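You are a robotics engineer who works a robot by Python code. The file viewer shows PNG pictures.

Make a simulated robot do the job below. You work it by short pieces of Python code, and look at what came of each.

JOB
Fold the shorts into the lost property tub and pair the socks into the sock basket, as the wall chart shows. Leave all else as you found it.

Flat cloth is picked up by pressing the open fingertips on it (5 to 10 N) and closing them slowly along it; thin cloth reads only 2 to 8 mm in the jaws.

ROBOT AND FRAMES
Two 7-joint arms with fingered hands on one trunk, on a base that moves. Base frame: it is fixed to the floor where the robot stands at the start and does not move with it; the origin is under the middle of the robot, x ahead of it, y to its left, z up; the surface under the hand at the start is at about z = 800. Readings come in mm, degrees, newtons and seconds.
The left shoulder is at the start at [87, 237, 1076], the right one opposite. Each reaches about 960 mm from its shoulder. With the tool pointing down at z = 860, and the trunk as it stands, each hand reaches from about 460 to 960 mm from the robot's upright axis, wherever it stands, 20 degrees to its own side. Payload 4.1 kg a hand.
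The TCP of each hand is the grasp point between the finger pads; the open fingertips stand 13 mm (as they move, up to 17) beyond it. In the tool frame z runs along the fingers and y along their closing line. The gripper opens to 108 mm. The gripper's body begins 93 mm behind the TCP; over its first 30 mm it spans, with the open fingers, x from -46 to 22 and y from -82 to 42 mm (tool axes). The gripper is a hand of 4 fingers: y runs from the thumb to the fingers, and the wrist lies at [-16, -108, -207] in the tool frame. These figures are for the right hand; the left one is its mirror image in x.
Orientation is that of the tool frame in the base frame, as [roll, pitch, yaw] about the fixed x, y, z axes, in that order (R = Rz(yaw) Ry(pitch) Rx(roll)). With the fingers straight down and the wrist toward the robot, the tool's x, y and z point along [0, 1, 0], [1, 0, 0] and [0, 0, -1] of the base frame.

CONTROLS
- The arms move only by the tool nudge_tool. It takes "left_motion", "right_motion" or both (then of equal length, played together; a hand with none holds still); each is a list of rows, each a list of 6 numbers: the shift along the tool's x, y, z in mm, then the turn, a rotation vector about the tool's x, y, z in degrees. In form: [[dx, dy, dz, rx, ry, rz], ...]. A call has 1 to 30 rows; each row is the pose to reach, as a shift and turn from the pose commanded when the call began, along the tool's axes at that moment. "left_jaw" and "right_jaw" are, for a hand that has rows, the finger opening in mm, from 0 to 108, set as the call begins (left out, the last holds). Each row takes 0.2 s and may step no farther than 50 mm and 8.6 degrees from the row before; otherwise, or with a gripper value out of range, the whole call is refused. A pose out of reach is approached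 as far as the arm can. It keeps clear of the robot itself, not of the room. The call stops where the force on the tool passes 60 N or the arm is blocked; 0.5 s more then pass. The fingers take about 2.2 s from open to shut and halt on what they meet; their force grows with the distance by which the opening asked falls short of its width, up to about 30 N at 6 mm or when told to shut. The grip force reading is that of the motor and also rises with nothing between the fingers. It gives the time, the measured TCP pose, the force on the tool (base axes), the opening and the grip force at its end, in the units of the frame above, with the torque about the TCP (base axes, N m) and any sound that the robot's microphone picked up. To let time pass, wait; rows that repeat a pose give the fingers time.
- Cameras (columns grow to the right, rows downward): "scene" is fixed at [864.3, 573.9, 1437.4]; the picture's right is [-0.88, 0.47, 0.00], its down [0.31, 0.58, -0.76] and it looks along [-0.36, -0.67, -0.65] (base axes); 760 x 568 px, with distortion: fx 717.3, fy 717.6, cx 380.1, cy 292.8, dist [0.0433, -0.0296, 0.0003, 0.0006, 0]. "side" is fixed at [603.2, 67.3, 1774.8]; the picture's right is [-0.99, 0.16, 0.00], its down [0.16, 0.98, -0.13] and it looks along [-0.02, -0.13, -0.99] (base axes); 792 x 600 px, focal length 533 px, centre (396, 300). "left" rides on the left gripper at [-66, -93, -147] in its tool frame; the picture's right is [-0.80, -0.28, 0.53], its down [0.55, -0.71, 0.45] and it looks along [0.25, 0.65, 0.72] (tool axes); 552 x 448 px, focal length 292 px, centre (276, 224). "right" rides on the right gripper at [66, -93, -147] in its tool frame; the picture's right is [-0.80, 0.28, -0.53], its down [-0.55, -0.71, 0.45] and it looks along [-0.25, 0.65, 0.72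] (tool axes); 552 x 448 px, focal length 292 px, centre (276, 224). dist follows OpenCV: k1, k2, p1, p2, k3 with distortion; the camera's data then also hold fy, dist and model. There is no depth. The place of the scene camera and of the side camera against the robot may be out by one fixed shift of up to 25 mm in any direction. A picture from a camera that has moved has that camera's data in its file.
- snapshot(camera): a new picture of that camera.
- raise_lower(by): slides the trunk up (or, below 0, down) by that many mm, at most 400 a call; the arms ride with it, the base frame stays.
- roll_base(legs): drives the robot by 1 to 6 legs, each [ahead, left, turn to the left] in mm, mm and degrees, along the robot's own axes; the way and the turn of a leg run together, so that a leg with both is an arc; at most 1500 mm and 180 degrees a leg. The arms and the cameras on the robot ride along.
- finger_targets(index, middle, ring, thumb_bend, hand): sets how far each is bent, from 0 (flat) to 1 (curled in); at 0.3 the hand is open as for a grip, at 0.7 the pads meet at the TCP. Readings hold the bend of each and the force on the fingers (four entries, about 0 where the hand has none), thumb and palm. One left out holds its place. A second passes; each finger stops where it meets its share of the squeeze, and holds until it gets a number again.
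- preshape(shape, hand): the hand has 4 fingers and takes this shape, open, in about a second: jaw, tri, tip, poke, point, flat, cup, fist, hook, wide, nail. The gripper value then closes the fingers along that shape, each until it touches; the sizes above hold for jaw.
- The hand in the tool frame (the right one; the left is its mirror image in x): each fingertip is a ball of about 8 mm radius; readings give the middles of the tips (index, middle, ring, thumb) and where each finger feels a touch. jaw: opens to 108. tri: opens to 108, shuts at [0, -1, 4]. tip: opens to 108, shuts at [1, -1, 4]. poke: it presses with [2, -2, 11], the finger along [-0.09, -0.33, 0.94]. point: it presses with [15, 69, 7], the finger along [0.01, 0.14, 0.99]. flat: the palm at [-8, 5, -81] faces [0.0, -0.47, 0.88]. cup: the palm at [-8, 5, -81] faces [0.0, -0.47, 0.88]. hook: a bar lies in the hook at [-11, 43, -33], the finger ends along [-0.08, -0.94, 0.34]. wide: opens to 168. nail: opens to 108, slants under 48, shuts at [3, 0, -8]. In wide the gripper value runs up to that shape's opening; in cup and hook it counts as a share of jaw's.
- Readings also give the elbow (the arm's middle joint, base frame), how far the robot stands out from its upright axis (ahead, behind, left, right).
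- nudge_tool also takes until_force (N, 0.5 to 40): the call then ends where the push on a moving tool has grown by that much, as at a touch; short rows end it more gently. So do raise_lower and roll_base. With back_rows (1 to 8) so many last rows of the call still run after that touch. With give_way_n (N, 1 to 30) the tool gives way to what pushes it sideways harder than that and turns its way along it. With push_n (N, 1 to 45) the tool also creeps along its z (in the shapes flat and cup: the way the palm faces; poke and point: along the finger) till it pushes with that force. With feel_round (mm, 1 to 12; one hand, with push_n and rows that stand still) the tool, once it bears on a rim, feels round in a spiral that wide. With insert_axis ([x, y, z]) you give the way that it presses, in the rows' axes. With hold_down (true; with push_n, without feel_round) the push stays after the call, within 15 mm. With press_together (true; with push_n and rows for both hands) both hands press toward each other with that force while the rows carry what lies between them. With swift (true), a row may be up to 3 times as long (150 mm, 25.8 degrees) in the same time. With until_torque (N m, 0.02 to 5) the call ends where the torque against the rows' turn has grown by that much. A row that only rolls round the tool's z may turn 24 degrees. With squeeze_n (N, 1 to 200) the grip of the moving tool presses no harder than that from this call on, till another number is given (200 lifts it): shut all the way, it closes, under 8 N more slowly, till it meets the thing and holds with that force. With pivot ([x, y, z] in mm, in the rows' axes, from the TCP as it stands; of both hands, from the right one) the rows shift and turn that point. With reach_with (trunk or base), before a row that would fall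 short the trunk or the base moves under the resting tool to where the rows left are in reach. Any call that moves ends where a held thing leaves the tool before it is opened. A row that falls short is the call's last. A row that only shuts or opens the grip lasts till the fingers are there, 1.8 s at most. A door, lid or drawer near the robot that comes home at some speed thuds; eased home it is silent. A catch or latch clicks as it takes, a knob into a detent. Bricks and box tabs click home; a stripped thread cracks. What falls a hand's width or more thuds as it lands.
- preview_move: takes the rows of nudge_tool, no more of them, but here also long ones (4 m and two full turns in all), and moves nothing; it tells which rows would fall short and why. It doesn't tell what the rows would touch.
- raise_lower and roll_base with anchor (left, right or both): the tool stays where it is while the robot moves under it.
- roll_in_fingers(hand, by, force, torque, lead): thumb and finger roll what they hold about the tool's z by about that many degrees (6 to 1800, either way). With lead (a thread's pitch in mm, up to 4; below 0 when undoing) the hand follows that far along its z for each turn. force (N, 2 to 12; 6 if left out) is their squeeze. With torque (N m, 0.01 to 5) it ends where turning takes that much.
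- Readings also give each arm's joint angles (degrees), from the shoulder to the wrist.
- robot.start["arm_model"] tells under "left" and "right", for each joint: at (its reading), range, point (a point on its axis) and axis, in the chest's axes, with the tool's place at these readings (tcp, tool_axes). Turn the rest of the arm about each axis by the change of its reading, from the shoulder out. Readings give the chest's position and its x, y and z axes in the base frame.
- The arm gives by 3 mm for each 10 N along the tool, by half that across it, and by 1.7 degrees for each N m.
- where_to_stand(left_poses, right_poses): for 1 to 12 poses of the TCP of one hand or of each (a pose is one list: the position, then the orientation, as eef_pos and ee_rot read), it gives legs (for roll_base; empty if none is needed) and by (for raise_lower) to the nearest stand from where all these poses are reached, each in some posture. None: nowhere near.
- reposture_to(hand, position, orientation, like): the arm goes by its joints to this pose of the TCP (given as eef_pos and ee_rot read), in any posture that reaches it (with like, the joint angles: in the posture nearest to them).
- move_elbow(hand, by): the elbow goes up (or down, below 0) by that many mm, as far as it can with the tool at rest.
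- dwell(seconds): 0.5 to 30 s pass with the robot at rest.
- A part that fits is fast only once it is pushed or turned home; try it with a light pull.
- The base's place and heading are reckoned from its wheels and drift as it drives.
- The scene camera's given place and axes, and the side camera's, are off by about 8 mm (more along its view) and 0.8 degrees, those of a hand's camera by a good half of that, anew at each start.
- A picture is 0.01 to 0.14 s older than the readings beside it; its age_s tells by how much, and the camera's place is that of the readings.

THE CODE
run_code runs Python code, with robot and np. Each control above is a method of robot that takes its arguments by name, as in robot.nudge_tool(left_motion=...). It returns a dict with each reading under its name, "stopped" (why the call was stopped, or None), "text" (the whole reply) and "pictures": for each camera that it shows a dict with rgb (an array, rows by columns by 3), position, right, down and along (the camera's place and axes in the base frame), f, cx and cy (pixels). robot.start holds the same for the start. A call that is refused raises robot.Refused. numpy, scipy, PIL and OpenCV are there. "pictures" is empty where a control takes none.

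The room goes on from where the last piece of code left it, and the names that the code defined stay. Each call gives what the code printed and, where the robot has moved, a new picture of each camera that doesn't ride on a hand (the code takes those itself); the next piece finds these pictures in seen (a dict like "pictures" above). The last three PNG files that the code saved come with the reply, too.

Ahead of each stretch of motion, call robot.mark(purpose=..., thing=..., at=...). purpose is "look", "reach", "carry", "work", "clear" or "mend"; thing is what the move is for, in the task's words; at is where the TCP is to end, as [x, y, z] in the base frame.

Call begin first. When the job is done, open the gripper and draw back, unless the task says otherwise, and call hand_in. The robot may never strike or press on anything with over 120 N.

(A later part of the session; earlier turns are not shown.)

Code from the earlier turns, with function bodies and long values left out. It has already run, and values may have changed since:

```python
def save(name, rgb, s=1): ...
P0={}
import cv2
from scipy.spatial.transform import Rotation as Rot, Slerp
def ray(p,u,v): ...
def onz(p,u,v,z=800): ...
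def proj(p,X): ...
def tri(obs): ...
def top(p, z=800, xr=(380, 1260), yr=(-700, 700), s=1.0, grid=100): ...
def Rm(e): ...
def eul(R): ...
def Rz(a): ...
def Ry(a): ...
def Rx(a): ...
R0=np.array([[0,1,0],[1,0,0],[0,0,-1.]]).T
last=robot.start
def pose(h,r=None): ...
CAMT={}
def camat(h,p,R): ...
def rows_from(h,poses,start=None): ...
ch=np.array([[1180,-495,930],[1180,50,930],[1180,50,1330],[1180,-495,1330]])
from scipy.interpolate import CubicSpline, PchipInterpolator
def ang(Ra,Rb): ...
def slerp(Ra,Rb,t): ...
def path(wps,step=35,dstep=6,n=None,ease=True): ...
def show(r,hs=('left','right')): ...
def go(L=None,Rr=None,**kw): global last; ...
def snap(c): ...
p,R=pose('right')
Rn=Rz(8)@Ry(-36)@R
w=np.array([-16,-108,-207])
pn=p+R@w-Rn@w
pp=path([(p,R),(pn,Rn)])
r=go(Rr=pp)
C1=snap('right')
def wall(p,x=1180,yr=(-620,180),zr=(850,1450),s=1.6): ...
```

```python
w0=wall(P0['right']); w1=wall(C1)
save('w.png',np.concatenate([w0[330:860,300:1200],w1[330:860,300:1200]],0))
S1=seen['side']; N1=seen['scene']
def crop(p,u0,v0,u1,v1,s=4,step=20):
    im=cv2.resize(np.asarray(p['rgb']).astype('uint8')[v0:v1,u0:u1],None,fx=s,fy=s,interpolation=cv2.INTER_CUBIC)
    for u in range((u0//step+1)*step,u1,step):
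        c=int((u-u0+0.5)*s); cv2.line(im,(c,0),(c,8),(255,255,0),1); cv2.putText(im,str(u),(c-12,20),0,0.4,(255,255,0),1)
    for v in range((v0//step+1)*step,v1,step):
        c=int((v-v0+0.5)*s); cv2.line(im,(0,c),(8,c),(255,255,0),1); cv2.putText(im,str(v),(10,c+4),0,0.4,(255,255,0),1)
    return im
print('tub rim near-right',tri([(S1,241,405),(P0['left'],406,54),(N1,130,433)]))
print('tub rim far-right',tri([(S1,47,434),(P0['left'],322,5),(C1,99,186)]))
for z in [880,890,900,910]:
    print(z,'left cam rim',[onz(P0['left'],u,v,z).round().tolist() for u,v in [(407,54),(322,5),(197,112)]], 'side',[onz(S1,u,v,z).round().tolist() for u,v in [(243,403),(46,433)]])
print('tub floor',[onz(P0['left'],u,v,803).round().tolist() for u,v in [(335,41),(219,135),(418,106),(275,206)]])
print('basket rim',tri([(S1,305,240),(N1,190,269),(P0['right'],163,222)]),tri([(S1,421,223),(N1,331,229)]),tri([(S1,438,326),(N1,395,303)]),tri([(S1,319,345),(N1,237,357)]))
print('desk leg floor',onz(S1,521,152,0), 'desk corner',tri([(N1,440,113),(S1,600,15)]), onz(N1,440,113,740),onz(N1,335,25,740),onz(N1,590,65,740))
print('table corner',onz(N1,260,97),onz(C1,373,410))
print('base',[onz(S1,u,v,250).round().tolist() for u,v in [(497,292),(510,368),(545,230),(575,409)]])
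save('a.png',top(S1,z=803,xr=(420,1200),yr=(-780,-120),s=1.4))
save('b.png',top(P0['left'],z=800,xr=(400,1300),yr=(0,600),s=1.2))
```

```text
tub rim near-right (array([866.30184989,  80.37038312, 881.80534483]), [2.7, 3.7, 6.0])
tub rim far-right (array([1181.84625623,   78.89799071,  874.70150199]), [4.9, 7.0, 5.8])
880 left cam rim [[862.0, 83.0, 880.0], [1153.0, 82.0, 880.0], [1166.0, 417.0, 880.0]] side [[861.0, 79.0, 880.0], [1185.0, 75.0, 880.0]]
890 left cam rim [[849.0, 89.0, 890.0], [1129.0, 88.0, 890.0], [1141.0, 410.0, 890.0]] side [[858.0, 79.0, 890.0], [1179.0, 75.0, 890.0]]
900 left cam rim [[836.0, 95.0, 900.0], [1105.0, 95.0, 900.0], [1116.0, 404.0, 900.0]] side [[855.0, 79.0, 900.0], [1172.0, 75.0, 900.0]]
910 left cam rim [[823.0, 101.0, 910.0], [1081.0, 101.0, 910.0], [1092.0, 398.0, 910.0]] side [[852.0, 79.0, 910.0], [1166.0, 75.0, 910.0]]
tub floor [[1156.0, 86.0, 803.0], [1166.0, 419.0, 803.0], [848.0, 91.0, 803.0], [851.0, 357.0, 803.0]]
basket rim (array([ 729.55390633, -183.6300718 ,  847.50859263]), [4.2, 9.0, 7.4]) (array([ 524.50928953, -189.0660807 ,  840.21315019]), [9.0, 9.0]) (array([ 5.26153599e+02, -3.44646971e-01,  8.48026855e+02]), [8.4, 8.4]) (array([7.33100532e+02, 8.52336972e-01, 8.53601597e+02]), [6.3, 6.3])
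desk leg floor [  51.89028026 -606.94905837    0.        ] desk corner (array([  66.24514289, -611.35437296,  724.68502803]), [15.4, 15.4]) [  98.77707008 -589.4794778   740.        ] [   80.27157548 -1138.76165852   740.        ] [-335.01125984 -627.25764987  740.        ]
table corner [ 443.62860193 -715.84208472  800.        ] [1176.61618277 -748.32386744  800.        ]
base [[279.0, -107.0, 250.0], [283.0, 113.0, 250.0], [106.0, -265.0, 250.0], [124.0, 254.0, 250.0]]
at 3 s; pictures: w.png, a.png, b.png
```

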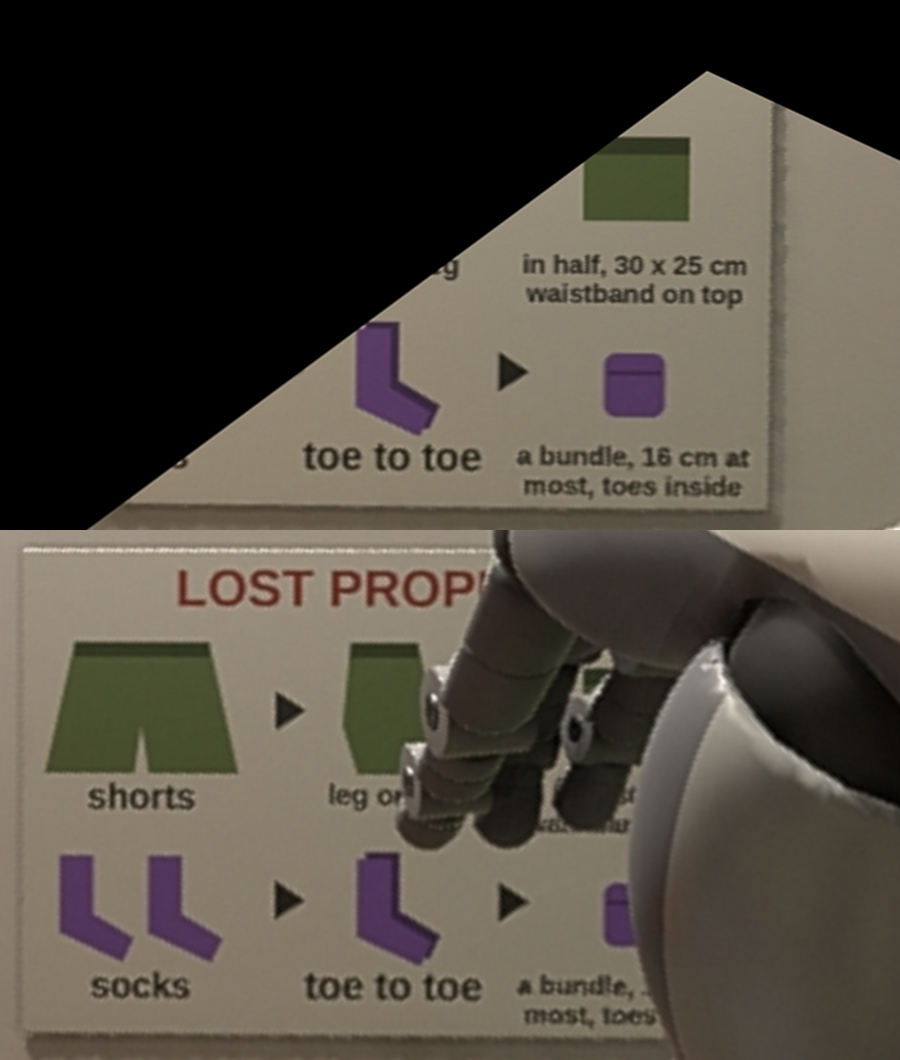

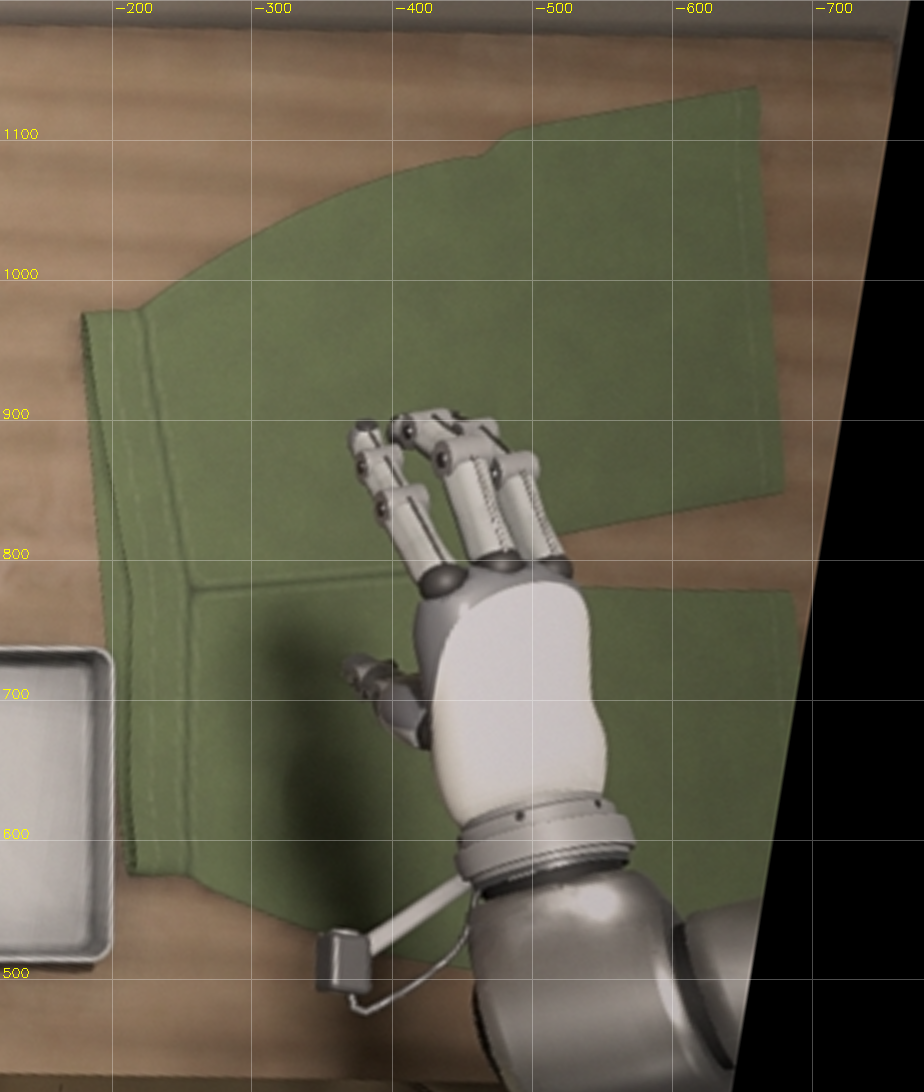

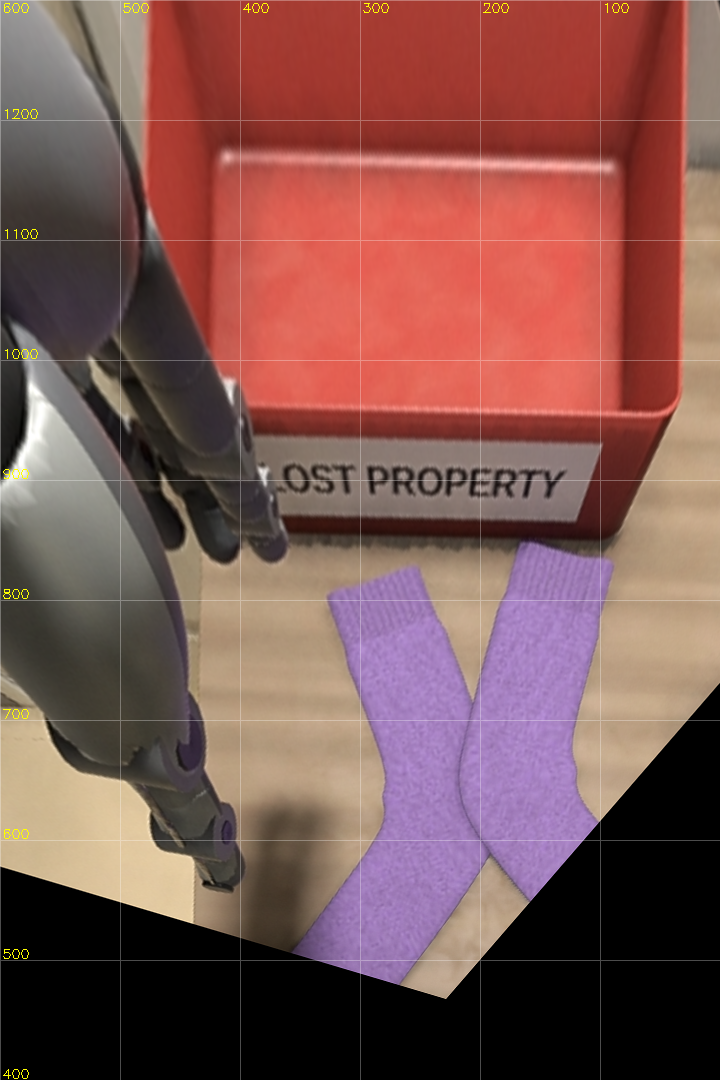

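```python
from scipy.optimize import least_squares
AM=robot.start['arm_model']
def fk(h,q,full=False):
    m=AM[h]; R=np.eye(3); t=np.zeros(3); pts=[]
    for i in range(7):
        a=np.array(m['axis'][i]); a=a/np.linalg.norm(a); p=np.array(m['point'][i])
        pts.append(R@p+t)
        Ri=Rot.from_rotvec(a*np.radians(q[i]-m['at'][i])).as_matrix()
        t=R@(p-Ri@p)+t; R=R@Ri
    P=R@np.array(m['tcp'])+t; RR=R@np.array(m['tool_axes']).T
    return (P,RR,pts) if full else (P,RR)
def ik(h,p,R,base,q0=None,dz=0,wm=1.0):
    Rb=Rz(base[2]); c=np.array([base[0],base[1],1062+dz])+Rb@np.array([5,0,0])
    pl=Rb.T@(p-c); Rl=Rb.T@R
    lo,hi=np.array(AM[h]['range']).T; q0=np.array(AM[h]['at'] if q0 is None else q0,float)
    def res(q):
        P,RR=fk(h,q); mg=np.minimum(q-lo,hi-q)
        return np.r_[P-pl,4*Rot.from_matrix(RR.T@Rl).as_rotvec(degrees=True),0.01*(q-q0),wm*0.05*np.maximum(0,25-mg)]
    s=least_squares(res,np.clip(q0,lo+1,hi-1),bounds=(lo,hi),max_nfev=60)
    q=s.x; P,RR,pts=fk(h,q,True)
    return dict(q=q.round(0),err=round(float(np.linalg.norm(P-pl)),1),aerr=round(ang(RR,Rl),1),mg=float(np.minimum(q-lo,hi-q).min().round()),elbow=(Rb@pts[3]+c).round())
def T(yaw=0,tilt=0,roll=0): return Rz(yaw)@Ry(-tilt)@Rx(roll)@R0
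print(fk('right',last['right_joint angles'])[0]+[5,0,1062],last['right_eef_pos'])
tg={'right':[(np.array([1098,-628,815.]),T(4)),(np.array([815,-650,1100.]),T(4,15)),(np.array([520,-672,825.]),T(4,20))],
    'left':[(np.array([965,-232,815.]),T(4)),(np.array([780,-245,990.]),T(4,15)),(np.array([590,-260,825.]),T(4,20))]}
for base in [(150,-280,20),(180,-280,15),(200,-280,10),(170,-280,25),(140,-280,30)]:
  for dz in [0]:
    print(base,dz)
    for h in tg:
        q=None
        for p,R in tg[h]:
            s=ik(h,p,R,base,q,dz); q=s['q']; print('  ',h,p,s)
def pl(p,R): return list(map(float,np.r_[p,eul(R)]))
print(robot.where_to_stand(left_poses=[pl(*x) for x in tg['left']],right_poses=[pl(*x) for x in tg['right']]))
```

```text
[ 731.22706068 -235.40629137 1098.47089406] [734.2, -234.9, 1097.7]
(150, -280, 20) 0
   right [1098. -628.  815.] {'q': array([  64.,   70.,  -71.,   41.,  -90.,   42., -172.]), 'err': 16.8, 'aerr': np.float64(6.9), 'mg': 0.0, 'elbow': array([ 639., -677., 1065.])}
   right [ 815. -650. 1100.] {'q': array([  81.,  123.,  -69.,  103.,  -84.,   52., -159.]), 'err': 0.0, 'aerr': np.float64(0.0), 'mg': 13.0, 'elbow': array([ 367., -825., 1214.])}
   right [ 520. -672.  825.] {'q': array([  47.,  147., -125.,  135.,  -98.,  -32., -172.]), 'err': 10.3, 'aerr': np.float64(5.1), 'mg': 0.0, 'elbow': array([ 232., -774., 1294.])}
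   left [ 965. -232.  815.] {'q': array([ 94., -12., -89.,  25.,  76., -51.,  49.]), 'err': 0.1, 'aerr': np.float64(0.0), 'mg': 11.0, 'elbow': array([ 529., -118., 1047.])}
   left [ 780. -245.  990.] {'q': array([ 90.,  19., -69., 107.,  40., -92.,  87.]), 'err': 0.0, 'aerr': np.float64(0.0), 'mg': 23.0, 'elbow': array([ 525.,   81., 1091.])}
   left [ 590. -260.  825.] {'q': array([ 108.,   12., -113.,  137.,   30.,  -96.,  146.]), 'err': 0.0, 'aerr': np.float64(0.0), 'mg': 7.0, 'elbow': array([ 531.,    6., 1170.])}
(180, -280, 15) 0
   right [1098. -628.  815.] {'q': array([  68.,   67.,  -73.,   44.,  -90.,   43., -172.]), 'err': 11.7, 'aerr': np.float64(4.9), 'mg': 0.0, 'elbow': array([ 649., -695., 1066.])}
   right [ 815. -650. 1100.] {'q': array([  80.,  119.,  -65.,  106.,  -86.,   53., -155.]), 'err': 0.0, 'aerr': np.float64(0.0), 'mg': 17.0, 'elbow': array([ 375., -840., 1213.])}
   right [ 520. -672.  825.] {'q': array([  51.,  147., -124.,  137., -102.,  -28., -172.]), 'err': 10.8, 'aerr': np.float64(5.7), 'mg': 0.0, 'elbow': array([ 212., -785., 1283.])}
   left [ 965. -232.  815.] {'q': array([ 81.,   7., -71.,  60.,  46., -68.,  64.]), 'err': 0.0, 'aerr': np.float64(0.0), 'mg': 30.0, 'elbow': array([ 586.,  -14., 1009.])}
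   left [ 780. -245.  990.] {'q': array([  86.,   24.,  -66.,  117.,   39., -100.,   90.]), 'err': 0.1, 'aerr': np.float64(0.0), 'mg': 15.0, 'elbow': array([ 574.,   87., 1074.])}
   left [ 590. -260.  825.] {'q': array([ 101.,   14., -111.,  144.,   31., -108.,  147.]), 'err': 0.1, 'aerr': np.float64(0.0), 'mg': 0.0, 'elbow': array([ 5.89e+02, -1.00e+00,  1.13e+03])}
(200, -280, 10) 0
   right [1098. -628.  815.] {'q': array([  71.,   62.,  -75.,   44.,  -90.,   44., -172.]), 'err': 9.6, 'aerr': np.float64(4.1), 'mg': 0.0, 'elbow': array([ 653., -704., 1066.])}
   right [ 815. -650. 1100.] {'q': array([  82.,  113.,  -63.,  107.,  -88.,   55., -152.]), 'err': 0.0, 'aerr': np.float64(0.0), 'mg': 20.0, 'elbow': array([ 384., -853., 1209.])}
   right [ 520. -672.  825.] {'q': array([  59.,  147., -124.,  139., -105.,  -20., -172.]), 'err': 10.6, 'aerr': np.float64(5.8), 'mg': 0.0, 'elbow': array([ 175., -796., 1259.])}
   left [ 965. -232.  815.] {'q': array([ 72.,  14., -62.,  73.,  37., -78.,  65.]), 'err': 0.0, 'aerr': np.float64(0.0), 'mg': 37.0, 'elbow': array([614.,  12., 966.])}
   left [ 780. -245.  990.] {'q': array([ 96.,  36., -79., 126.,  47., -94., 105.]), 'err': 0.0, 'aerr': np.float64(0.0), 'mg': 18.0, 'elbow': array([ 601.,  102., 1161.])}
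   left [ 590. -260.  825.] {'q': array([  97.,   13., -109.,  144.,   36., -115.,  149.]), 'err': 25.1, 'aerr': np.float64(2.5), 'mg': 0.0, 'elbow': array([ 634.,  -35., 1104.])}
(170, -280, 25) 0
   right [1098. -628.  815.] {'q': array([  54.,   80.,  -62.,   49.,  -90.,   43., -172.]), 'err': 10.7, 'aerr': np.float64(4.8), 'mg': 0.0, 'elbow': array([ 652., -695., 1067.])}
   right [ 815. -650. 1100.] {'q': array([  91.,  133.,  -78.,  107.,  -85.,   55., -161.]), 'err': 0.0, 'aerr': np.float64(0.0), 'mg': 11.0, 'elbow': array([ 369., -820., 1194.])}
   right [ 520. -672.  825.] {'q': array([  38.,  147., -132.,  135., -100.,  -46., -172.]), 'err': 8.9, 'aerr': np.float64(4.3), 'mg': 0.0, 'elbow': array([ 308., -750., 1317.])}
   left [ 965. -232.  815.] {'q': array([ 98., -18., -96.,  22.,  85., -49.,  48.]), 'err': 0.6, 'aerr': np.float64(0.1), 'mg': 5.0, 'elbow': array([ 526., -128., 1051.])}
   left [ 780. -245.  990.] {'q': array([ 88.,  11., -65., 106.,  36., -95.,  83.]), 'err': 0.0, 'aerr': np.float64(0.0), 'mg': 20.0, 'elbow': array([ 525.,   72., 1061.])}
   left [ 590. -260.  825.] {'q': array([ 107.,    8., -110.,  137.,   29.,  -97.,  144.]), 'err': 0.0, 'aerr': np.float64(0.0), 'mg': 7.0, 'elbow': array([ 530.,   13., 1159.])}
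(140, -280, 30) 0
   right [1098. -628.  815.] {'q': array([  49.,   82.,  -58.,   46.,  -90.,   42., -172.]), 'err': 16.4, 'aerr': np.float64(7.1), 'mg': 0.0, 'elbow': array([ 641., -673., 1066.])}
   right [ 815. -650. 1100.] {'q': array([  93.,  136.,  -81.,  103.,  -85.,   56., -164.]), 'err': 0.0, 'aerr': np.float64(0.0), 'mg': 8.0, 'elbow': array([ 365., -805., 1185.])}
   right [ 520. -672.  825.] {'q': array([  37.,  147., -135.,  133.,  -96.,  -49., -172.]), 'err': 6.8, 'aerr': np.float64(3.2), 'mg': 0.0, 'elbow': array([ 318., -735., 1318.])}
   left [ 965. -232.  815.] {'q': array([ 100.,  -22., -103.,   21.,   89.,  -41.,   49.]), 'err': 30.3, 'aerr': np.float64(6.0), 'mg': 1.0, 'elbow': array([ 475., -126., 1048.])}
   left [ 780. -245.  990.] {'q': array([ 90.,   4., -65.,  95.,  36., -88.,  78.]), 'err': 0.1, 'aerr': np.float64(0.0), 'mg': 27.0, 'elbow': array([ 477.,   55., 1066.])}
   left [ 590. -260.  825.] {'q': array([  97.,    7., -103.,  129.,   24.,  -96.,  127.]), 'err': 0.0, 'aerr': np.float64(0.0), 'mg': 15.0, 'elbow': array([ 476.,   60., 1096.])}
{'stopped': None, 'text': 'legs: [[375.0, -225.0, 0.0], [0.0, 0.0, 15.0]]\nby: 200.0', 'legs': [[375.0, -225.0, 0.0], [0.0, 0.0, 15.0]], 'by': 200.0, 'pictures': {}}
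at 3 s; pictures: scene, side
```

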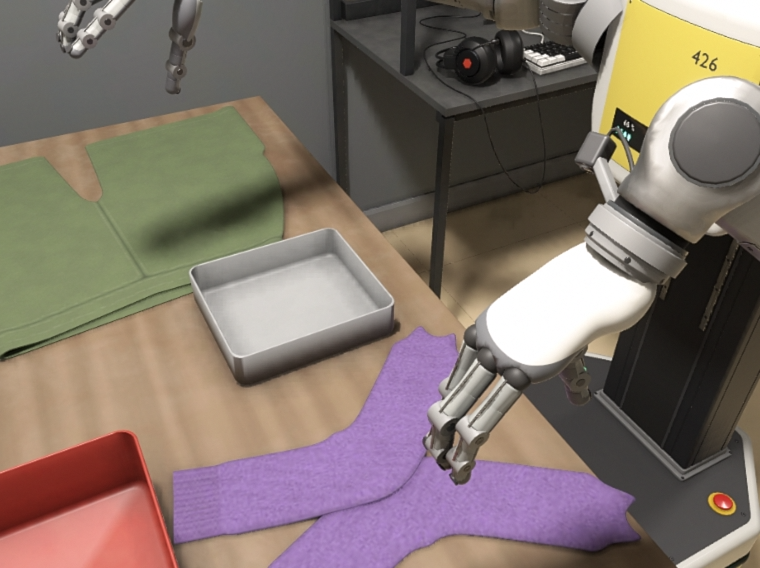

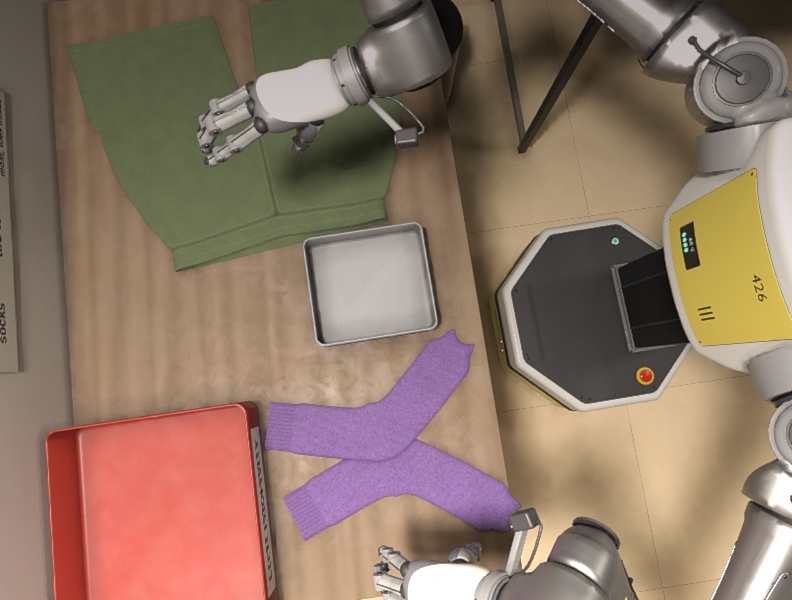

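```python
qR2=[55,67,-25,110,65,-90,45]
O=np.array([777,-197.]); ua=np.array([0.0757,-0.997]); vb=np.array([0.997,0.0757])
def sp(a,b,z): return np.r_[O+a*ua+b*vb,z]
for base in [(190,-300,8),(205,-310,8),(220,-320,5),(220,-300,10)]:
    print(base)
    for q0 in [None,qR2]:
        print('  R',ik('right',sp(445,284,815),T(8),base,q0,wm=0.3))
    print('  L',ik('left',sp(42,166,815),T(4),base,None,wm=0.3))
    print('  R mid',ik('right',sp(445,90,1060),T(4,10),base,qR2))
    print('  L mid',ik('left',sp(42,60,950),T(4,10),base,None))
for base in [(60,-270,5),(30,-250,0),(80,-280,5)]:
    print(base)
    for q0 in [None,qR2]:
        print('  R end',ik('right',sp(445,-290,825),T(0,20),base,q0))
    print('  L end',ik('left',sp(42,-180,825),T(4,20),base,None))
for z in [0,250,350,450]: print('bin',z,[onz(S1,u,v,z).round().tolist() for u,v in [(463,30),(455,52),(449,105),(445,0)]])
save('a.png',crop(S1,380,0,680,200,4))
save('b.png',crop(N1,300,100,700,500,3))
```

```text
(190, -300, 8)
  R {'q': array([  74.,   57.,  -78.,   43.,  -90.,   43., -172.]), 'err': 13.6, 'aerr': np.float64(5.7), 'mg': 0.0, 'elbow': array([ 647., -710., 1067.])}
  R {'q': array([ 61.,  47., -41.,  55.,  58., -61.,  15.]), 'err': 0.0, 'aerr': np.float64(0.0), 'mg': 53.0, 'elbow': array([ 649., -682.,  985.])}
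  L {'q': array([ 69.,  20., -60.,  81.,  36., -81.,  65.]), 'err': 0.0, 'aerr': np.float64(0.0), 'mg': 34.0, 'elbow': array([604.,  24., 958.])}
  R mid {'q': array([ 49.,  75., -18., 113.,  62., -85.,  43.]), 'err': 0.0, 'aerr': np.float64(0.0), 'mg': 30.0, 'elbow': array([ 534., -834., 1053.])}
  L mid {'q': array([ 81.,  35., -67., 114.,  42., -94.,  87.]), 'err': 0.0, 'aerr': np.float64(0.0), 'mg': 21.0, 'elbow': array([ 603.,   93., 1062.])}
(205, -310, 8)
  R {'q': array([  73.,   58.,  -77.,   46.,  -90.,   44., -172.]), 'err': 8.7, 'aerr': np.float64(3.8), 'mg': 0.0, 'elbow': array([ 658., -727., 1068.])}
  R {'q': array([ 58.,  48., -40.,  63.,  56., -63.,  20.]), 'err': 0.0, 'aerr': np.float64(0.0), 'mg': 52.0, 'elbow': array([ 654., -708.,  976.])}
  L {'q': array([ 67.,  22., -60.,  86.,  36., -83.,  66.]), 'err': 0.0, 'aerr': np.float64(0.0), 'mg': 32.0, 'elbow': array([613.,  31., 952.])}
  R mid {'q': array([ 48.,  76., -17., 116.,  62., -87.,  46.]), 'err': 0.0, 'aerr': np.float64(0.0), 'mg': 28.0, 'elbow': array([ 545., -847., 1052.])}
  L mid {'q': array([ 81.,  37., -68., 118.,  42., -94.,  89.]), 'err': 0.0, 'aerr': np.float64(0.0), 'mg': 21.0, 'elbow': array([ 612.,   97., 1069.])}
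(220, -320, 5)
  R {'q': array([  75.,   54.,  -77.,   46.,  -90.,   45., -172.]), 'err': 6.0, 'aerr': np.float64(2.6), 'mg': 0.0, 'elbow': array([ 664., -738., 1067.])}
  R {'q': array([ 59.,  45., -41.,  65.,  54., -64.,  22.]), 'err': 0.0, 'aerr': np.float64(0.0), 'mg': 51.0, 'elbow': array([ 657., -721.,  972.])}
  L {'q': array([ 64.,  28., -58.,  94.,  35., -86.,  68.]), 'err': 0.0, 'aerr': np.float64(0.0), 'mg': 29.0, 'elbow': array([630.,  42., 942.])}
  R mid {'q': array([ 52.,  72., -20., 118.,  61., -89.,  48.]), 'err': 0.0, 'aerr': np.float64(0.0), 'mg': 26.0, 'elbow': array([ 557., -856., 1049.])}
  L mid {'q': array([ 81.,  44., -69., 125.,  44., -95.,  93.]), 'err': 0.0, 'aerr': np.float64(0.0), 'mg': 19.0, 'elbow': array([ 630.,  103., 1079.])}
(220, -300, 10)
  R {'q': array([  70.,   64.,  -74.,   51.,  -90.,   44., -172.]), 'err': 5.8, 'aerr': np.float64(2.7), 'mg': 0.0, 'elbow': array([ 665., -736., 1070.])}
  R {'q': array([ 53.,  54., -37.,  70.,  56., -64.,  22.]), 'err': 0.0, 'aerr': np.float64(0.0), 'mg': 51.0, 'elbow': array([ 657., -722.,  970.])}
  L {'q': array([ 67.,  18., -58.,  86.,  33., -85.,  66.]), 'err': 0.0, 'aerr': np.float64(0.0), 'mg': 30.0, 'elbow': array([618.,  31., 940.])}
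  R mid {'q': array([ 40.,  79.,  -8., 119.,  64., -87.,  46.]), 'err': 0.0, 'aerr': np.float64(0.0), 'mg': 25.0, 'elbow': array([ 546., -846., 1050.])}
  L mid {'q': array([ 84.,  35., -70., 119.,  43., -94.,  92.]), 'err': 0.0, 'aerr': np.float64(0.0), 'mg': 21.0, 'elbow': array([ 622.,  101., 1078.])}
(60, -270, 5)
  R end {'q': array([ 107.,  122., -130.,  143., -161.,   39.,  -96.]), 'err': 0.0, 'aerr': np.float64(0.0), 'mg': 1.0, 'elbow': array([ 136., -868., 1161.])}
  R end {'q': array([ 17., 118., -71., 141., -34., -41., 135.]), 'err': 0.0, 'aerr': np.float64(0.0), 'mg': 3.0, 'elbow': array([ 186., -852., 1217.])}
  L end {'q': array([  79.,   31.,  -95.,  131.,   19., -104.,  118.]), 'err': 0.0, 'aerr': np.float64(0.0), 'mg': 11.0, 'elbow': array([ 495.,   82., 1025.])}
(30, -250, 0)
  R end {'q': array([ -16.,   73.,   16.,  128., -132.,   51., -143.]), 'err': 0.0, 'aerr': np.float64(0.0), 'mg': 16.0, 'elbow': array([  69., -858.,  960.])}
  R end {'q': array([-19.,  81.,  -7., 140.,  12., -48.,  71.]), 'err': 0.0, 'aerr': np.float64(0.0), 'mg': 4.0, 'elbow': array([  67., -867.,  999.])}
  L end {'q': array([  77.,   34.,  -93.,  128.,   19., -104.,  117.]), 'err': 0.0, 'aerr': np.float64(0.0), 'mg': 11.0, 'elbow': array([ 489.,   84., 1023.])}
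(80, -280, 5)
  R end {'q': array([ 119.,  131., -140.,  144., -154.,   40., -110.]), 'err': 0.0, 'aerr': np.float64(0.0), 'mg': 0.0, 'elbow': array([ 113., -877., 1114.])}
  R end {'q': array([ 14., 119., -72., 144., -36., -45., 136.]), 'err': 0.0, 'aerr': np.float64(0.0), 'mg': 0.0, 'elbow': array([ 204., -860., 1223.])}
  L end {'q': array([  83.,   32., -100.,  135.,   20., -105.,  124.]), 'err': 0.0, 'aerr': np.float64(0.0), 'mg': 9.0, 'elbow': array([ 518.,   72., 1051.])}
bin 0 [[170.0, -1092.0, -0.0], [213.0, -1013.0, 0.0], [269.0, -818.0, 0.0], [213.0, -1218.0, 0.0]]
bin 250 [[231.0, -928.0, 250.0], [268.0, -860.0, 250.0], [316.0, -694.0, 250.0], [268.0, -1037.0, 250.0]]
bin 350 [[255.0, -863.0, 350.0], [290.0, -800.0, 350.0], [335.0, -644.0, 350.0], [290.0, -964.0, 350.0]]
bin 450 [[280.0, -798.0, 450.0], [312.0, -739.0, 450.0], [354.0, -594.0, 450.0], [312.0, -892.0, 450.0]]
at 3 s; pictures: a.png, b.png
```

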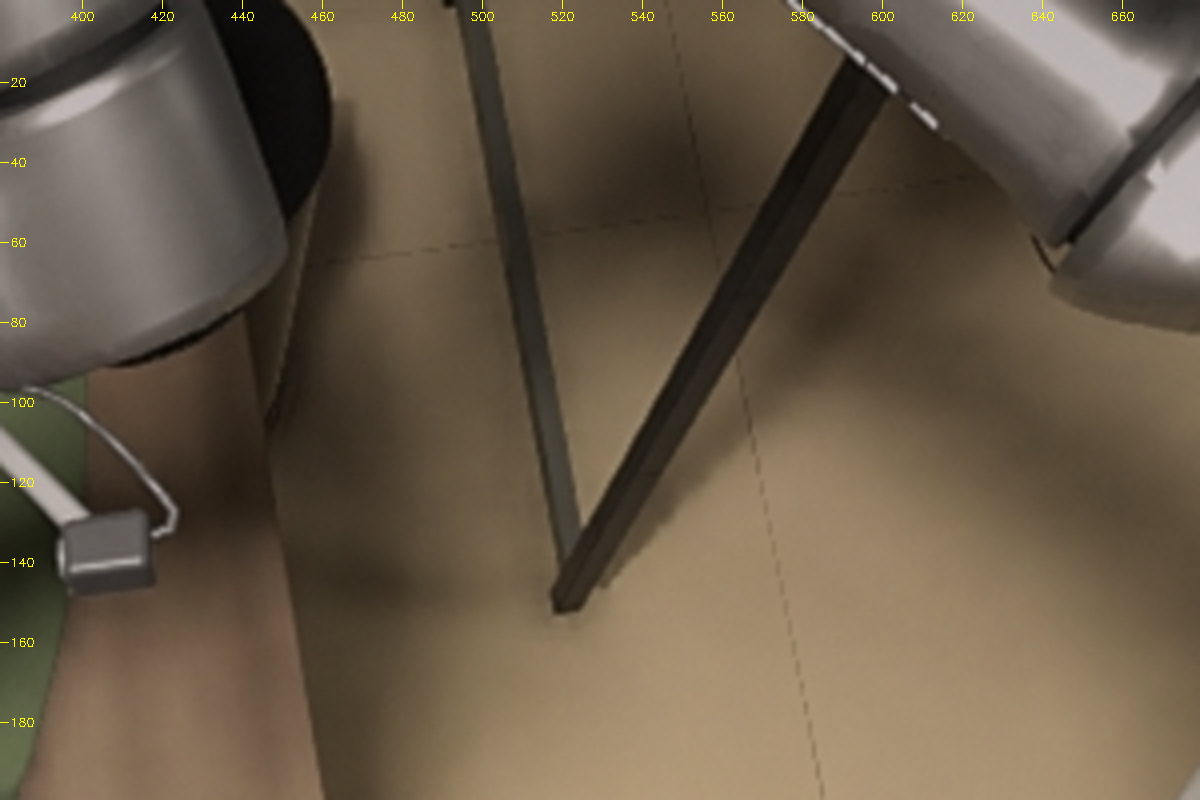

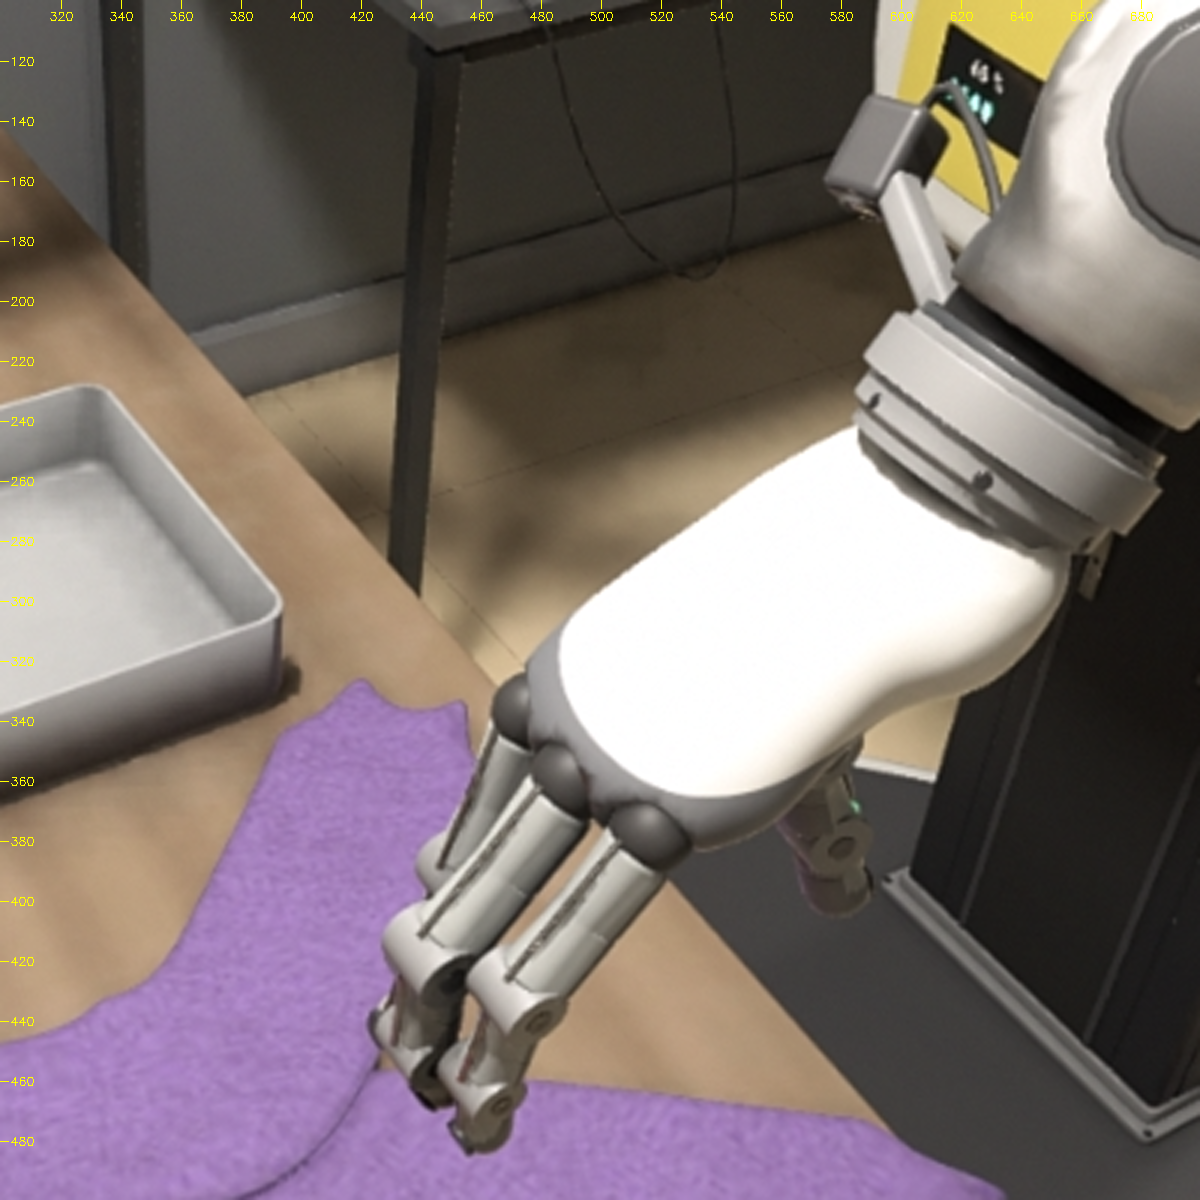

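```python
import itertools,time
print('upright',onz(N1,407,73,740),onz(N1,407,73,725))
def chain(h,tl,base,dz,q0):
    q=q0; out=[]
    for p,R in tl:
        s=ik(h,p,R,base,q,dz); q=s['q']; out.append(s)
    return out
TR=[(sp(445,284,815),T(6)),(sp(445,170,1000),T(6,0)),(sp(445,0,1060),T(6,0)),(sp(445,-170,990),T(8,0)),(sp(445,-260,830),T(10,0)),(sp(445,-340,830),T(10,0))]
TL=[(sp(42,166,815),T(4)),(sp(42,100,915),T(4)),(sp(42,0,945),T(4)),(sp(42,-100,905),T(4)),(sp(42,-140,830),T(4)),(sp(42,-220,830),T(4))]
t0=time.time()
for base,dz in [((170,-290,5),100),((170,-290,5),170),((190,-290,5),200),((200,-300,0),200),((190,-280,10),200),((215,-300,3),250)]:
    print(base,dz)
    for h,tl,q0 in (('right',TR,qR2),('left',TL,None)):
        o=chain(h,tl,base,dz,q0)
        print('  ',h,'err',[s['err'] for s in o],'mg',[s['mg'] for s in o],'q4',[int(s['q'][3]) for s in o],'q6',[int(s['q'][5]) for s in o],'elb',o[-1]['elbow'],o[0]['elbow'])
print(time.time()-t0)
```

```text
upright [  61.35686367 -793.94392587  740.        ] [  44.08679334 -823.36414223  725.        ]
(170, -290, 5) 100
   right err [4.0, 0.0, 0.0, 0.0, 0.0, 0.0] mg [19.0, 49.0, 22.0, 0.0, 4.0, 2.0] q4 [21, 86, 122, 144, 140, 142] q6 [-39, -66, -68, -20, -33, -41] elb [ 349. -854. 1332.] [ 651. -584. 1095.]
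   left err [0.0, 0.0, 0.0, 0.0, 0.0, 0.1] mg [40.0, 25.0, 20.0, 10.0, 10.0, 0.0] q4 [71, 94, 117, 134, 134, 144] q6 [-71, -90, -95, -93, -92, -100] elb [ 613.   38. 1134.] [ 580.    7. 1006.]
(170, -290, 5) 170
   right err [16.0, 0.2, 0.0, 0.0, 0.0, 0.0] mg [19.0, 25.0, 15.0, 14.0, 11.0, 1.0] q4 [21, 70, 104, 130, 131, 136] q6 [-31, -87, -93, -92, -104, -114] elb [ 646. -539. 1128.] [ 641. -582. 1128.]
   left err [0.0, 0.0, 0.0, 0.0, 0.0, 0.0] mg [37.0, 30.0, 21.0, 16.0, 18.0, 8.0] q4 [63, 90, 114, 128, 126, 136] q6 [-64, -85, -94, -94, -92, -96] elb [ 606.   30. 1160.] [ 566.  -12. 1045.]
(190, -290, 5) 200
   right err [10.3, 0.0, 0.0, 0.0, 0.0, 0.0] mg [19.0, 52.0, 19.0, 1.0, 12.0, 11.0] q4 [21, 89, 125, 143, 132, 133] q6 [-29, -63, -69, -34, -37, -38] elb [ 268. -906. 1281.] [ 655. -583. 1142.]
   left err [0.0, 0.0, 0.0, 0.0, 0.0, 0.0] mg [36.0, 31.0, 22.0, 16.0, 19.0, 10.0] q4 [65, 92, 115, 128, 125, 134] q6 [-63, -84, -93, -95, -92, -97] elb [ 621.   19. 1164.] [ 570.   -8. 1052.]
(200, -300, 0) 200
   right err [14.7, 0.0, 0.0, 0.2, 0.0, 0.0] mg [19.0, 52.0, 19.0, 0.0, 13.0, 10.0] q4 [21, 87, 125, 144, 131, 134] q6 [-28, -63, -71, -39, -43, -47] elb [ 336. -918. 1288.] [ 647. -591. 1142.]
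   left err [0.0, 0.0, 0.0, 0.0, 0.0, 0.0] mg [44.0, 28.0, 18.0, 10.0, 14.0, 6.0] q4 [75, 100, 122, 134, 130, 138] q6 [-67, -87, -97, -98, -94, -103] elb [ 637.   21. 1133.] [ 584.    9. 1037.]
(190, -280, 10) 200
   right err [1.0, 0.0, 0.0, 0.0, 0.0, 0.0] mg [19.0, 51.0, 16.0, 3.0, 15.0, 13.0] q4 [21, 93, 128, 141, 129, 131] q6 [-32, -54, -48, -25, -37, -44] elb [ 356. -880. 1318.] [ 671. -577. 1140.]
   left err [0.0, 0.0, 0.0, 0.0, 0.0, 0.0] mg [28.0, 33.0, 22.0, 20.0, 23.0, 14.0] q4 [56, 86, 110, 124, 121, 130] q6 [-60, -82, -93, -94, -91, -97] elb [ 591.   45. 1144.] [ 560.  -24. 1066.]
(215, -300, 3) 250
   right err [11.4, 0.0, 0.0, 0.0, 0.0, 0.0] mg [19.0, 53.0, 17.0, 0.0, 16.0, 16.0] q4 [21, 91, 127, 144, 128, 128] q6 [-24, -62, -72, -45, -38, -37] elb [ 234. -911. 1259.] [ 662. -590. 1165.]
   left err [0.0, 0.0, 0.0, 0.0, 0.0, 0.0] mg [39.0, 32.0, 20.0, 17.0, 21.0, 16.0] q4 [67, 95, 117, 127, 121, 124] q6 [-61, -83, -95, -98, -94, -99] elb [373.  71. 964.] [ 576.   -6. 1069.]
8.439802169799805
at 3 s; pictures: none, as the robot has not moved
```

```python
def chain(h,tl,base,dz,q0,fine=True):
    pp=[tl[0]]+(path(tl,step=60,dstep=10,ease=False) if fine else tl[1:])
    q=q0; out=[]
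    for p,R in pp:
        s=ik(h,p,R,base,q,dz,wm=0.5); q=s['q']; out.append(s)
    return out
for tb in [-10,-22]:
  TR=[(sp(445,284,815),T(6)),(sp(445,170,1000),T(6,0)),(sp(445,0,1060),T(6,0)),(sp(445,-170,990),T(8,tb/2)),(sp(445,-260,830),T(10,tb)),(sp(445,-330,830),T(10,tb))]
  TL=[(sp(42,166,815),T(4)),(sp(42,100,915),T(4)),(sp(42,0,945),T(4)),(sp(42,-100,905),T(4)),(sp(42,-140,830),T(4,tb/2)),(sp(42,-210,830),T(4,tb/2))]
  for base,dz in [((195,-285,10),100),((195,-285,10),150),((200,-285,13),180)]:
    print(tb,base,dz)
    for h,tl,q0 in (('right',TR,qR2),('left',TL,None)):
        o=chain(h,tl,base,dz,q0)
        print('  ',h,'err',max(s['err'] for s in o),'mg',[int(s['mg']) for s in o],'\n      q0',o[0]['q'],'qe',o[-1]['q'],'elb',o[-1]['elbow'],o[0]['elbow'])
```

```text
-10 (195, -285, 10) 100
   right err 24.3 mg [50, 55, 49, 44, 41, 34, 23, 14, 6, 0, 0, 0, 0, 0, 2] 
      q0 [ 53.  46. -41.  52.  55. -51.  16.] qe [-30. 129. -55. 142. -53. -35. 151.] elb [ 425. -812. 1364.] [ 646. -664. 1040.]
   left err 0.0 mg [36, 34, 26, 21, 19, 18, 11, 11, 10, 2] 
      q0 [ 63.  13. -65.  72.  29. -72.  66.] qe [  84.   24. -108.  142.   36.  -95.  137.] elb [ 616.   54. 1141.] [ 585.   12. 1008.]
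-10 (195, -285, 10) 150
   right err 14.8 mg [42, 61, 54, 49, 45, 33, 22, 13, 5, 0, 0, 0, 1, 1, 0] 
      q0 [ 52.  42. -43.  44.  57. -45.  13.] qe [-66.  85.  -4. 144.  -3. -39.  77.] elb [ 232. -888. 1246.] [ 649. -643. 1074.]
   left err 0.0 mg [34, 39, 32, 24, 20, 19, 15, 16, 15, 8] 
      q0 [ 62.  11. -70.  66.  28. -65.  69.] qe [  74.   23. -109.  136.   28.  -96.  132.] elb [ 599.   65. 1122.] [ 579.    5. 1044.]
-10 (200, -285, 13) 180
   right err 17.1 mg [45, 63, 57, 52, 43, 31, 20, 12, 4, 0, 0, 0, 3, 5, 0] 
      q0 [ 47.  45. -42.  47.  55. -43.  15.] qe [-66.  70.  -3. 143.   4. -40.  59.] elb [ 180. -866. 1225.] [ 651. -649. 1087.]
   left err 0.0 mg [31, 37, 40, 33, 25, 21, 19, 21, 20, 13] 
      q0 [ 66.   8. -81.  60.  33. -58.  74.] qe [  67.   20. -108.  131.   23.  -97.  125.] elb [ 570.   78. 1105.] [ 580.   -3. 1088.]
-22 (195, -285, 10) 100
   right err 40.3 mg [50, 55, 49, 44, 41, 34, 23, 15, 7, 1, 0, 0, 0, 0, 0] 
      q0 [ 53.  46. -41.  52.  55. -51.  16.] qe [-66.  88.  21. 144.  56. -48.  44.] elb [ 261. -890. 1213.] [ 646. -664. 1040.]
   left err 0.0 mg [36, 34, 26, 21, 19, 18, 11, 12, 12, 4] 
      q0 [ 63.  13. -65.  72.  29. -72.  66.] qe [  80.   26. -101.  140.   42.  -94.  129.] elb [ 606.   76. 1118.] [ 585.   12. 1008.]
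-22 (195, -285, 10) 150
   right err 5.6 mg [42, 61, 54, 49, 45, 33, 22, 14, 7, 0, 0, 0, 4, 6, 3] 
      q0 [ 52.  42. -43.  44.  57. -45.  13.] qe [-47. 119. -31. 141. -13. -30. 115.] elb [ 416. -846. 1355.] [ 649. -643. 1074.]
   left err 0.0 mg [34, 39, 32, 24, 20, 19, 15, 17, 16, 9] 
      q0 [ 62.  11. -70.  66.  28. -65.  69.] qe [  71.   25. -103.  135.   34.  -94.  125.] elb [ 588.   83. 1107.] [ 579.    5. 1044.]
-22 (200, -285, 13) 180
   right err 8.9 mg [45, 63, 57, 52, 43, 31, 20, 12, 5, 0, 0, 0, 3, 3, 0] 
      q0 [ 47.  45. -42.  47.  55. -43.  15.] qe [-62.  88.  -6. 144.  15. -44.  70.] elb [ 291. -887. 1276.] [ 651. -649. 1087.]
   left err 0.0 mg [31, 37, 40, 33, 25, 21, 19, 21, 21, 14] 
      q0 [ 66.   8. -81.  60.  33. -58.  74.] qe [  65.   22. -102.  130.   29.  -95.  119.] elb [ 561.   90. 1095.] [ 580.   -3. 1088.]
at 3 s; pictures: none, as the robot has not moved
```

```python
for tb in [-12]:
  TR=[(sp(445,284,815),T(0)),(sp(445,170,990),T(4,0)),(sp(445,0,1040),T(6,tb/2)),(sp(445,-170,960),T(10,tb)),(sp(445,-260,830),T(12,tb)),(sp(445,-330,825),T(12,tb))]
  TL=[(sp(42,166,815),T(4)),(sp(42,100,915),T(4)),(sp(42,0,945),T(4)),(sp(42,-100,905),T(0,tb/2)),(sp(42,-140,830),T(0,tb/2)),(sp(42,-210,825),T(0,tb/2))]
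  for base,dz in [((215,-215,10),100),((215,-200,15),100),((215,-200,15),160),((205,-180,20),130),((220,-160,20),160),((220,-220,18),200)]:
    print(tb,base,dz)
    for h,tl,q0 in (('right',TR,qR2),('left',TL,None)):
        o=chain(h,tl,base,dz,q0)
        print('  ',h,'err',max(s['err'] for s in o),'mg',[int(s['mg']) for s in o],'\n      q0',o[0]['q'],'qe',o[-1]['q'],'elb',o[-1]['elbow'],o[0]['elbow'])
print('chest front',[onz(S1,u,v,z).round().tolist() for u,v,z in [(664,225,1000),(664,225,1100),(664,225,900)]])
print(tri([(S1,671,218),(N1,598,120)]),tri([(S1,753,170),(N1,630,0)]), tri([(S1,612,266),(N1,597,392)]),tri([(S1,630,351),(N1,683,478)]))
```

```text
-12 (215, -215, 10) 100
   right err 0.0 mg [53, 56, 51, 47, 46, 37, 28, 20, 12, 5, 0, 0, 4, 7, 10] 
      q0 [ 48.  51. -39.  55.  55. -52.  20.] qe [  53.  132. -132.  134.  -45.   -8.  122.] elb [ 277. -772. 1339.] [ 643. -633. 1039.]
   left err 0.0 mg [30, 33, 25, 21, 20, 21, 17, 16, 14, 8] 
      q0 [ 67.   7. -71.  70.  30. -73.  74.] qe [  87.   13. -106.  136.   42.  -94.  138.] elb [ 647.   46. 1141.] [ 614.   41. 1019.]
-12 (215, -200, 15) 100
   right err 0.0 mg [57, 58, 54, 52, 45, 37, 26, 18, 12, 5, 1, 0, 5, 9, 1] 
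      q0 [ 41.  58. -34.  59.  57. -51.  20.] qe [  65.  143. -146.  132.  -32.   -3.  102.] elb [ 244. -735. 1329.] [ 643. -632. 1040.]
   left err 0.0 mg [22, 26, 29, 23, 20, 22, 22, 21, 19, 13] 
      q0 [ 72.  -1. -75.  61.  34. -69.  73.] qe [  87.    7. -103.  131.   43.  -93.  133.] elb [ 624.   61. 1130.] [ 600.   28. 1038.]
-12 (215, -200, 15) 160
   right err 0.0 mg [49, 64, 59, 54, 45, 36, 28, 21, 14, 8, 4, 3, 5, 4, 1] 
      q0 [ 41.  54. -36.  51.  57. -45.  17.] qe [-47.  19.  40. 143.  53. -84. -14.] elb [ 105. -594.  974.] [ 648. -611. 1077.]
   left err 0.0 mg [20, 26, 29, 30, 23, 22, 23, 24, 24, 19] 
      q0 [ 72.  -3. -85.  54.  37. -59.  78.] qe [  77.    6. -107.  125.   33.  -94.  129.] elb [ 607.   71. 1118.] [ 596.   15. 1091.]
-12 (205, -180, 20) 130
   right err 0.0 mg [52, 63, 60, 55, 47, 40, 31, 24, 17, 11, 7, 5, 6, 5, 2] 
      q0 [ 35.  61. -31.  54.  62. -46.  14.] qe [-46.  16.  54. 142.  61. -91. -17.] elb [ 126. -567.  935.] [ 647. -601. 1066.]
   left err 0.0 mg [6, 16, 21, 25, 27, 24, 24, 25, 24, 22] 
      q0 [ 77. -17. -81.  37.  41. -56.  68.] qe [  80.    0. -102.  122.   38.  -93.  124.] elb [ 581.   83. 1106.] [ 559.  -26. 1078.]
-12 (220, -160, 20) 160
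   right err 0.0 mg [50, 65, 64, 55, 47, 39, 31, 24, 17, 12, 9, 8, 10, 9, 7] 
      q0 [ 32.  61. -30.  52.  63. -43.  11.] qe [-45.  13.  55. 137.  59. -90. -25.] elb [ 140. -527.  953.] [ 651. -586. 1084.]
   left err 0.0 mg [3, 13, 19, 23, 25, 25, 24, 23, 22, 19] 
      q0 [ 75. -20. -86.  33.  42. -53.  71.] qe [  77.   -4. -105.  118.   35.  -94.  125.] elb [ 588.   80. 1109.] [ 563.  -26. 1096.]
-12 (220, -220, 18) 200
   right err 0.0 mg [51, 67, 62, 51, 42, 33, 25, 17, 11, 5, 2, 3, 6, 6, 3] 
      q0 [ 35.  54. -35.  53.  54. -41.  21.] qe [-48.  11.  38. 141.  47. -81. -19.] elb [ 110. -566.  998.] [ 651. -624. 1098.]
   left err 0.0 mg [14, 22, 26, 29, 24, 22, 22, 24, 24, 20] 
      q0 [ 67.  -9. -83.  45.  32. -55.  73.] qe [  65.    6. -108.  121.   24.  -95.  119.] elb [ 566.   89. 1091.] [ 572.  -17. 1100.]
chest front [[174.0, -81.0, 1000.0], [229.0, -62.0, 1100.0], [118.0, -100.0, 900.0]]
(array([ 143.15133761, -101.91943155,  956.76100318]), [7.4, 7.4]) (array([ 116.65121109, -115.85892956, 1114.62421649]), [9.2, 9.2]) (array([ -66.16568237, -134.12882112,  233.80597801]), [6.8, 6.8]) (array([-63.96633429, 117.04524988, 234.06050041]), [7.0, 7.0])
at 3 s; pictures: none, as the robot has not moved
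```

```python
B1=(215,-195,16)
def torel(p,R,base,cur=(0,0,0)):
    Rb=Rz(base[2]); Rc=Rz(cur[2])
    return Rc@Rb.T@(p-np.r_[base[0],base[1],0])+np.r_[cur[0],cur[1],0], Rc@Rb.T@R
pre=(np.array([1000,-630,960.]),T(2))
s=ik('right',*pre,B1,qR2,150); print(s)
pr,Rr_=torel(*pre,B1); print(pr,eul(Rr_))
robot.mark(purpose='reach',thing='shorts',at=[1094,-619,815])
last=robot.raise_lower(by=150); show(last)
last=robot.reposture_to(hand='right',position=pr.tolist(),orientation=eul(Rr_).tolist(),like=s['q'].tolist()); show(last); print(last['text'][-500:])
```

```text
{'q': array([ 22.,  75., -18.,  91.,  60., -61.,  29.]), 'err': 0.0, 'aerr': np.float64(0.0), 'mg': 53.0, 'elbow': array([ 558., -719., 1131.])}
[ 634.68818153 -634.52416205  960.        ] [180.   0.  76.]
t 5.3 stopped None
left pos [597.5, 313.1, 1150.1] rot [-179.8, 0.1, 90.0] F [0.7, -0.4, 0.1] gap 107.5 grip 0.1 ff [0.1, 0.1, 0.0, 0.0, 0.0, 0.0] elbow [301.9, 553.0, 1174.7] q [49.8, 67.0, -21.6, 127.9, 64.2, -98.8, 56.8]
right pos [735.5, -235.6, 1247.3] rot [144.2, 0.0, 97.9] F [0.0, 0.6, 0.5] gap 107.6 grip 0.1 ff [0.0, 0.0, 0.0, 0.0, 0.1, 0.0] elbow [334.9, -530.2, 1236.6] q [65.8, 67.0, -31.6, 103.5, -132.0, 61.5, -137.3]
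t 9.9 stopped None
left pos [597.3, 311.6, 1151.5] rot [-179.9, 0.1, 90.0] F [0.2, 0.4, 0.7] gap 107.5 grip 0.0 ff [0.1, 0.0, 0.0, 0.1, 0.0, 0.0] elbow [301.9, 553.0, 1174.7] q [50.0, 67.1, -21.5, 127.8, 64.3, -98.9, 56.7]
right pos [634.7, -635.2, 959.6] rot [179.8, 0.0, 76.2] F [-0.3, -0.7, -0.3] gap 107.6 grip 0.1 ff [0.1, 0.0, 0.1, 0.1, 0.0, 0.0] elbow [179.5, -601.2, 1133.0] q [20.5, 74.8, -16.4, 91.3, 59.4, -60.4, 29.5]
3, 0.3, 0.3]
right_finger forces: [0.1, 0.0, 0.1, 0.1, 0.0, 0.0]
right_fingertips: [[9.3, 61.5, 3.6], [-9.4, 61.9, 3.5], [-27.6, 62.2, 0.8], [-6.7, -60.6, 1.9]]
right_joint angles: [20.5, 74.8, -16.4, 91.3, 59.4, -60.4, 29.5]
right_elbow: [179.5, -601.2, 1133.0]
trunk travel left (down, up): [-725.0, 215.0]
robot x, y, heading: [0.4, 0.5, 0.0]
stands out: [714.0, 289.0, 631.0, 691.0]
chest position: [4.0, -0.5, 1218.1]
chest axes: [[1.0, 0.0, -0.0035], [0.0, 1.0, 0.0008], [0.0035, -0.0008, 1.0]]
at 10 s; pictures: scene, side
```

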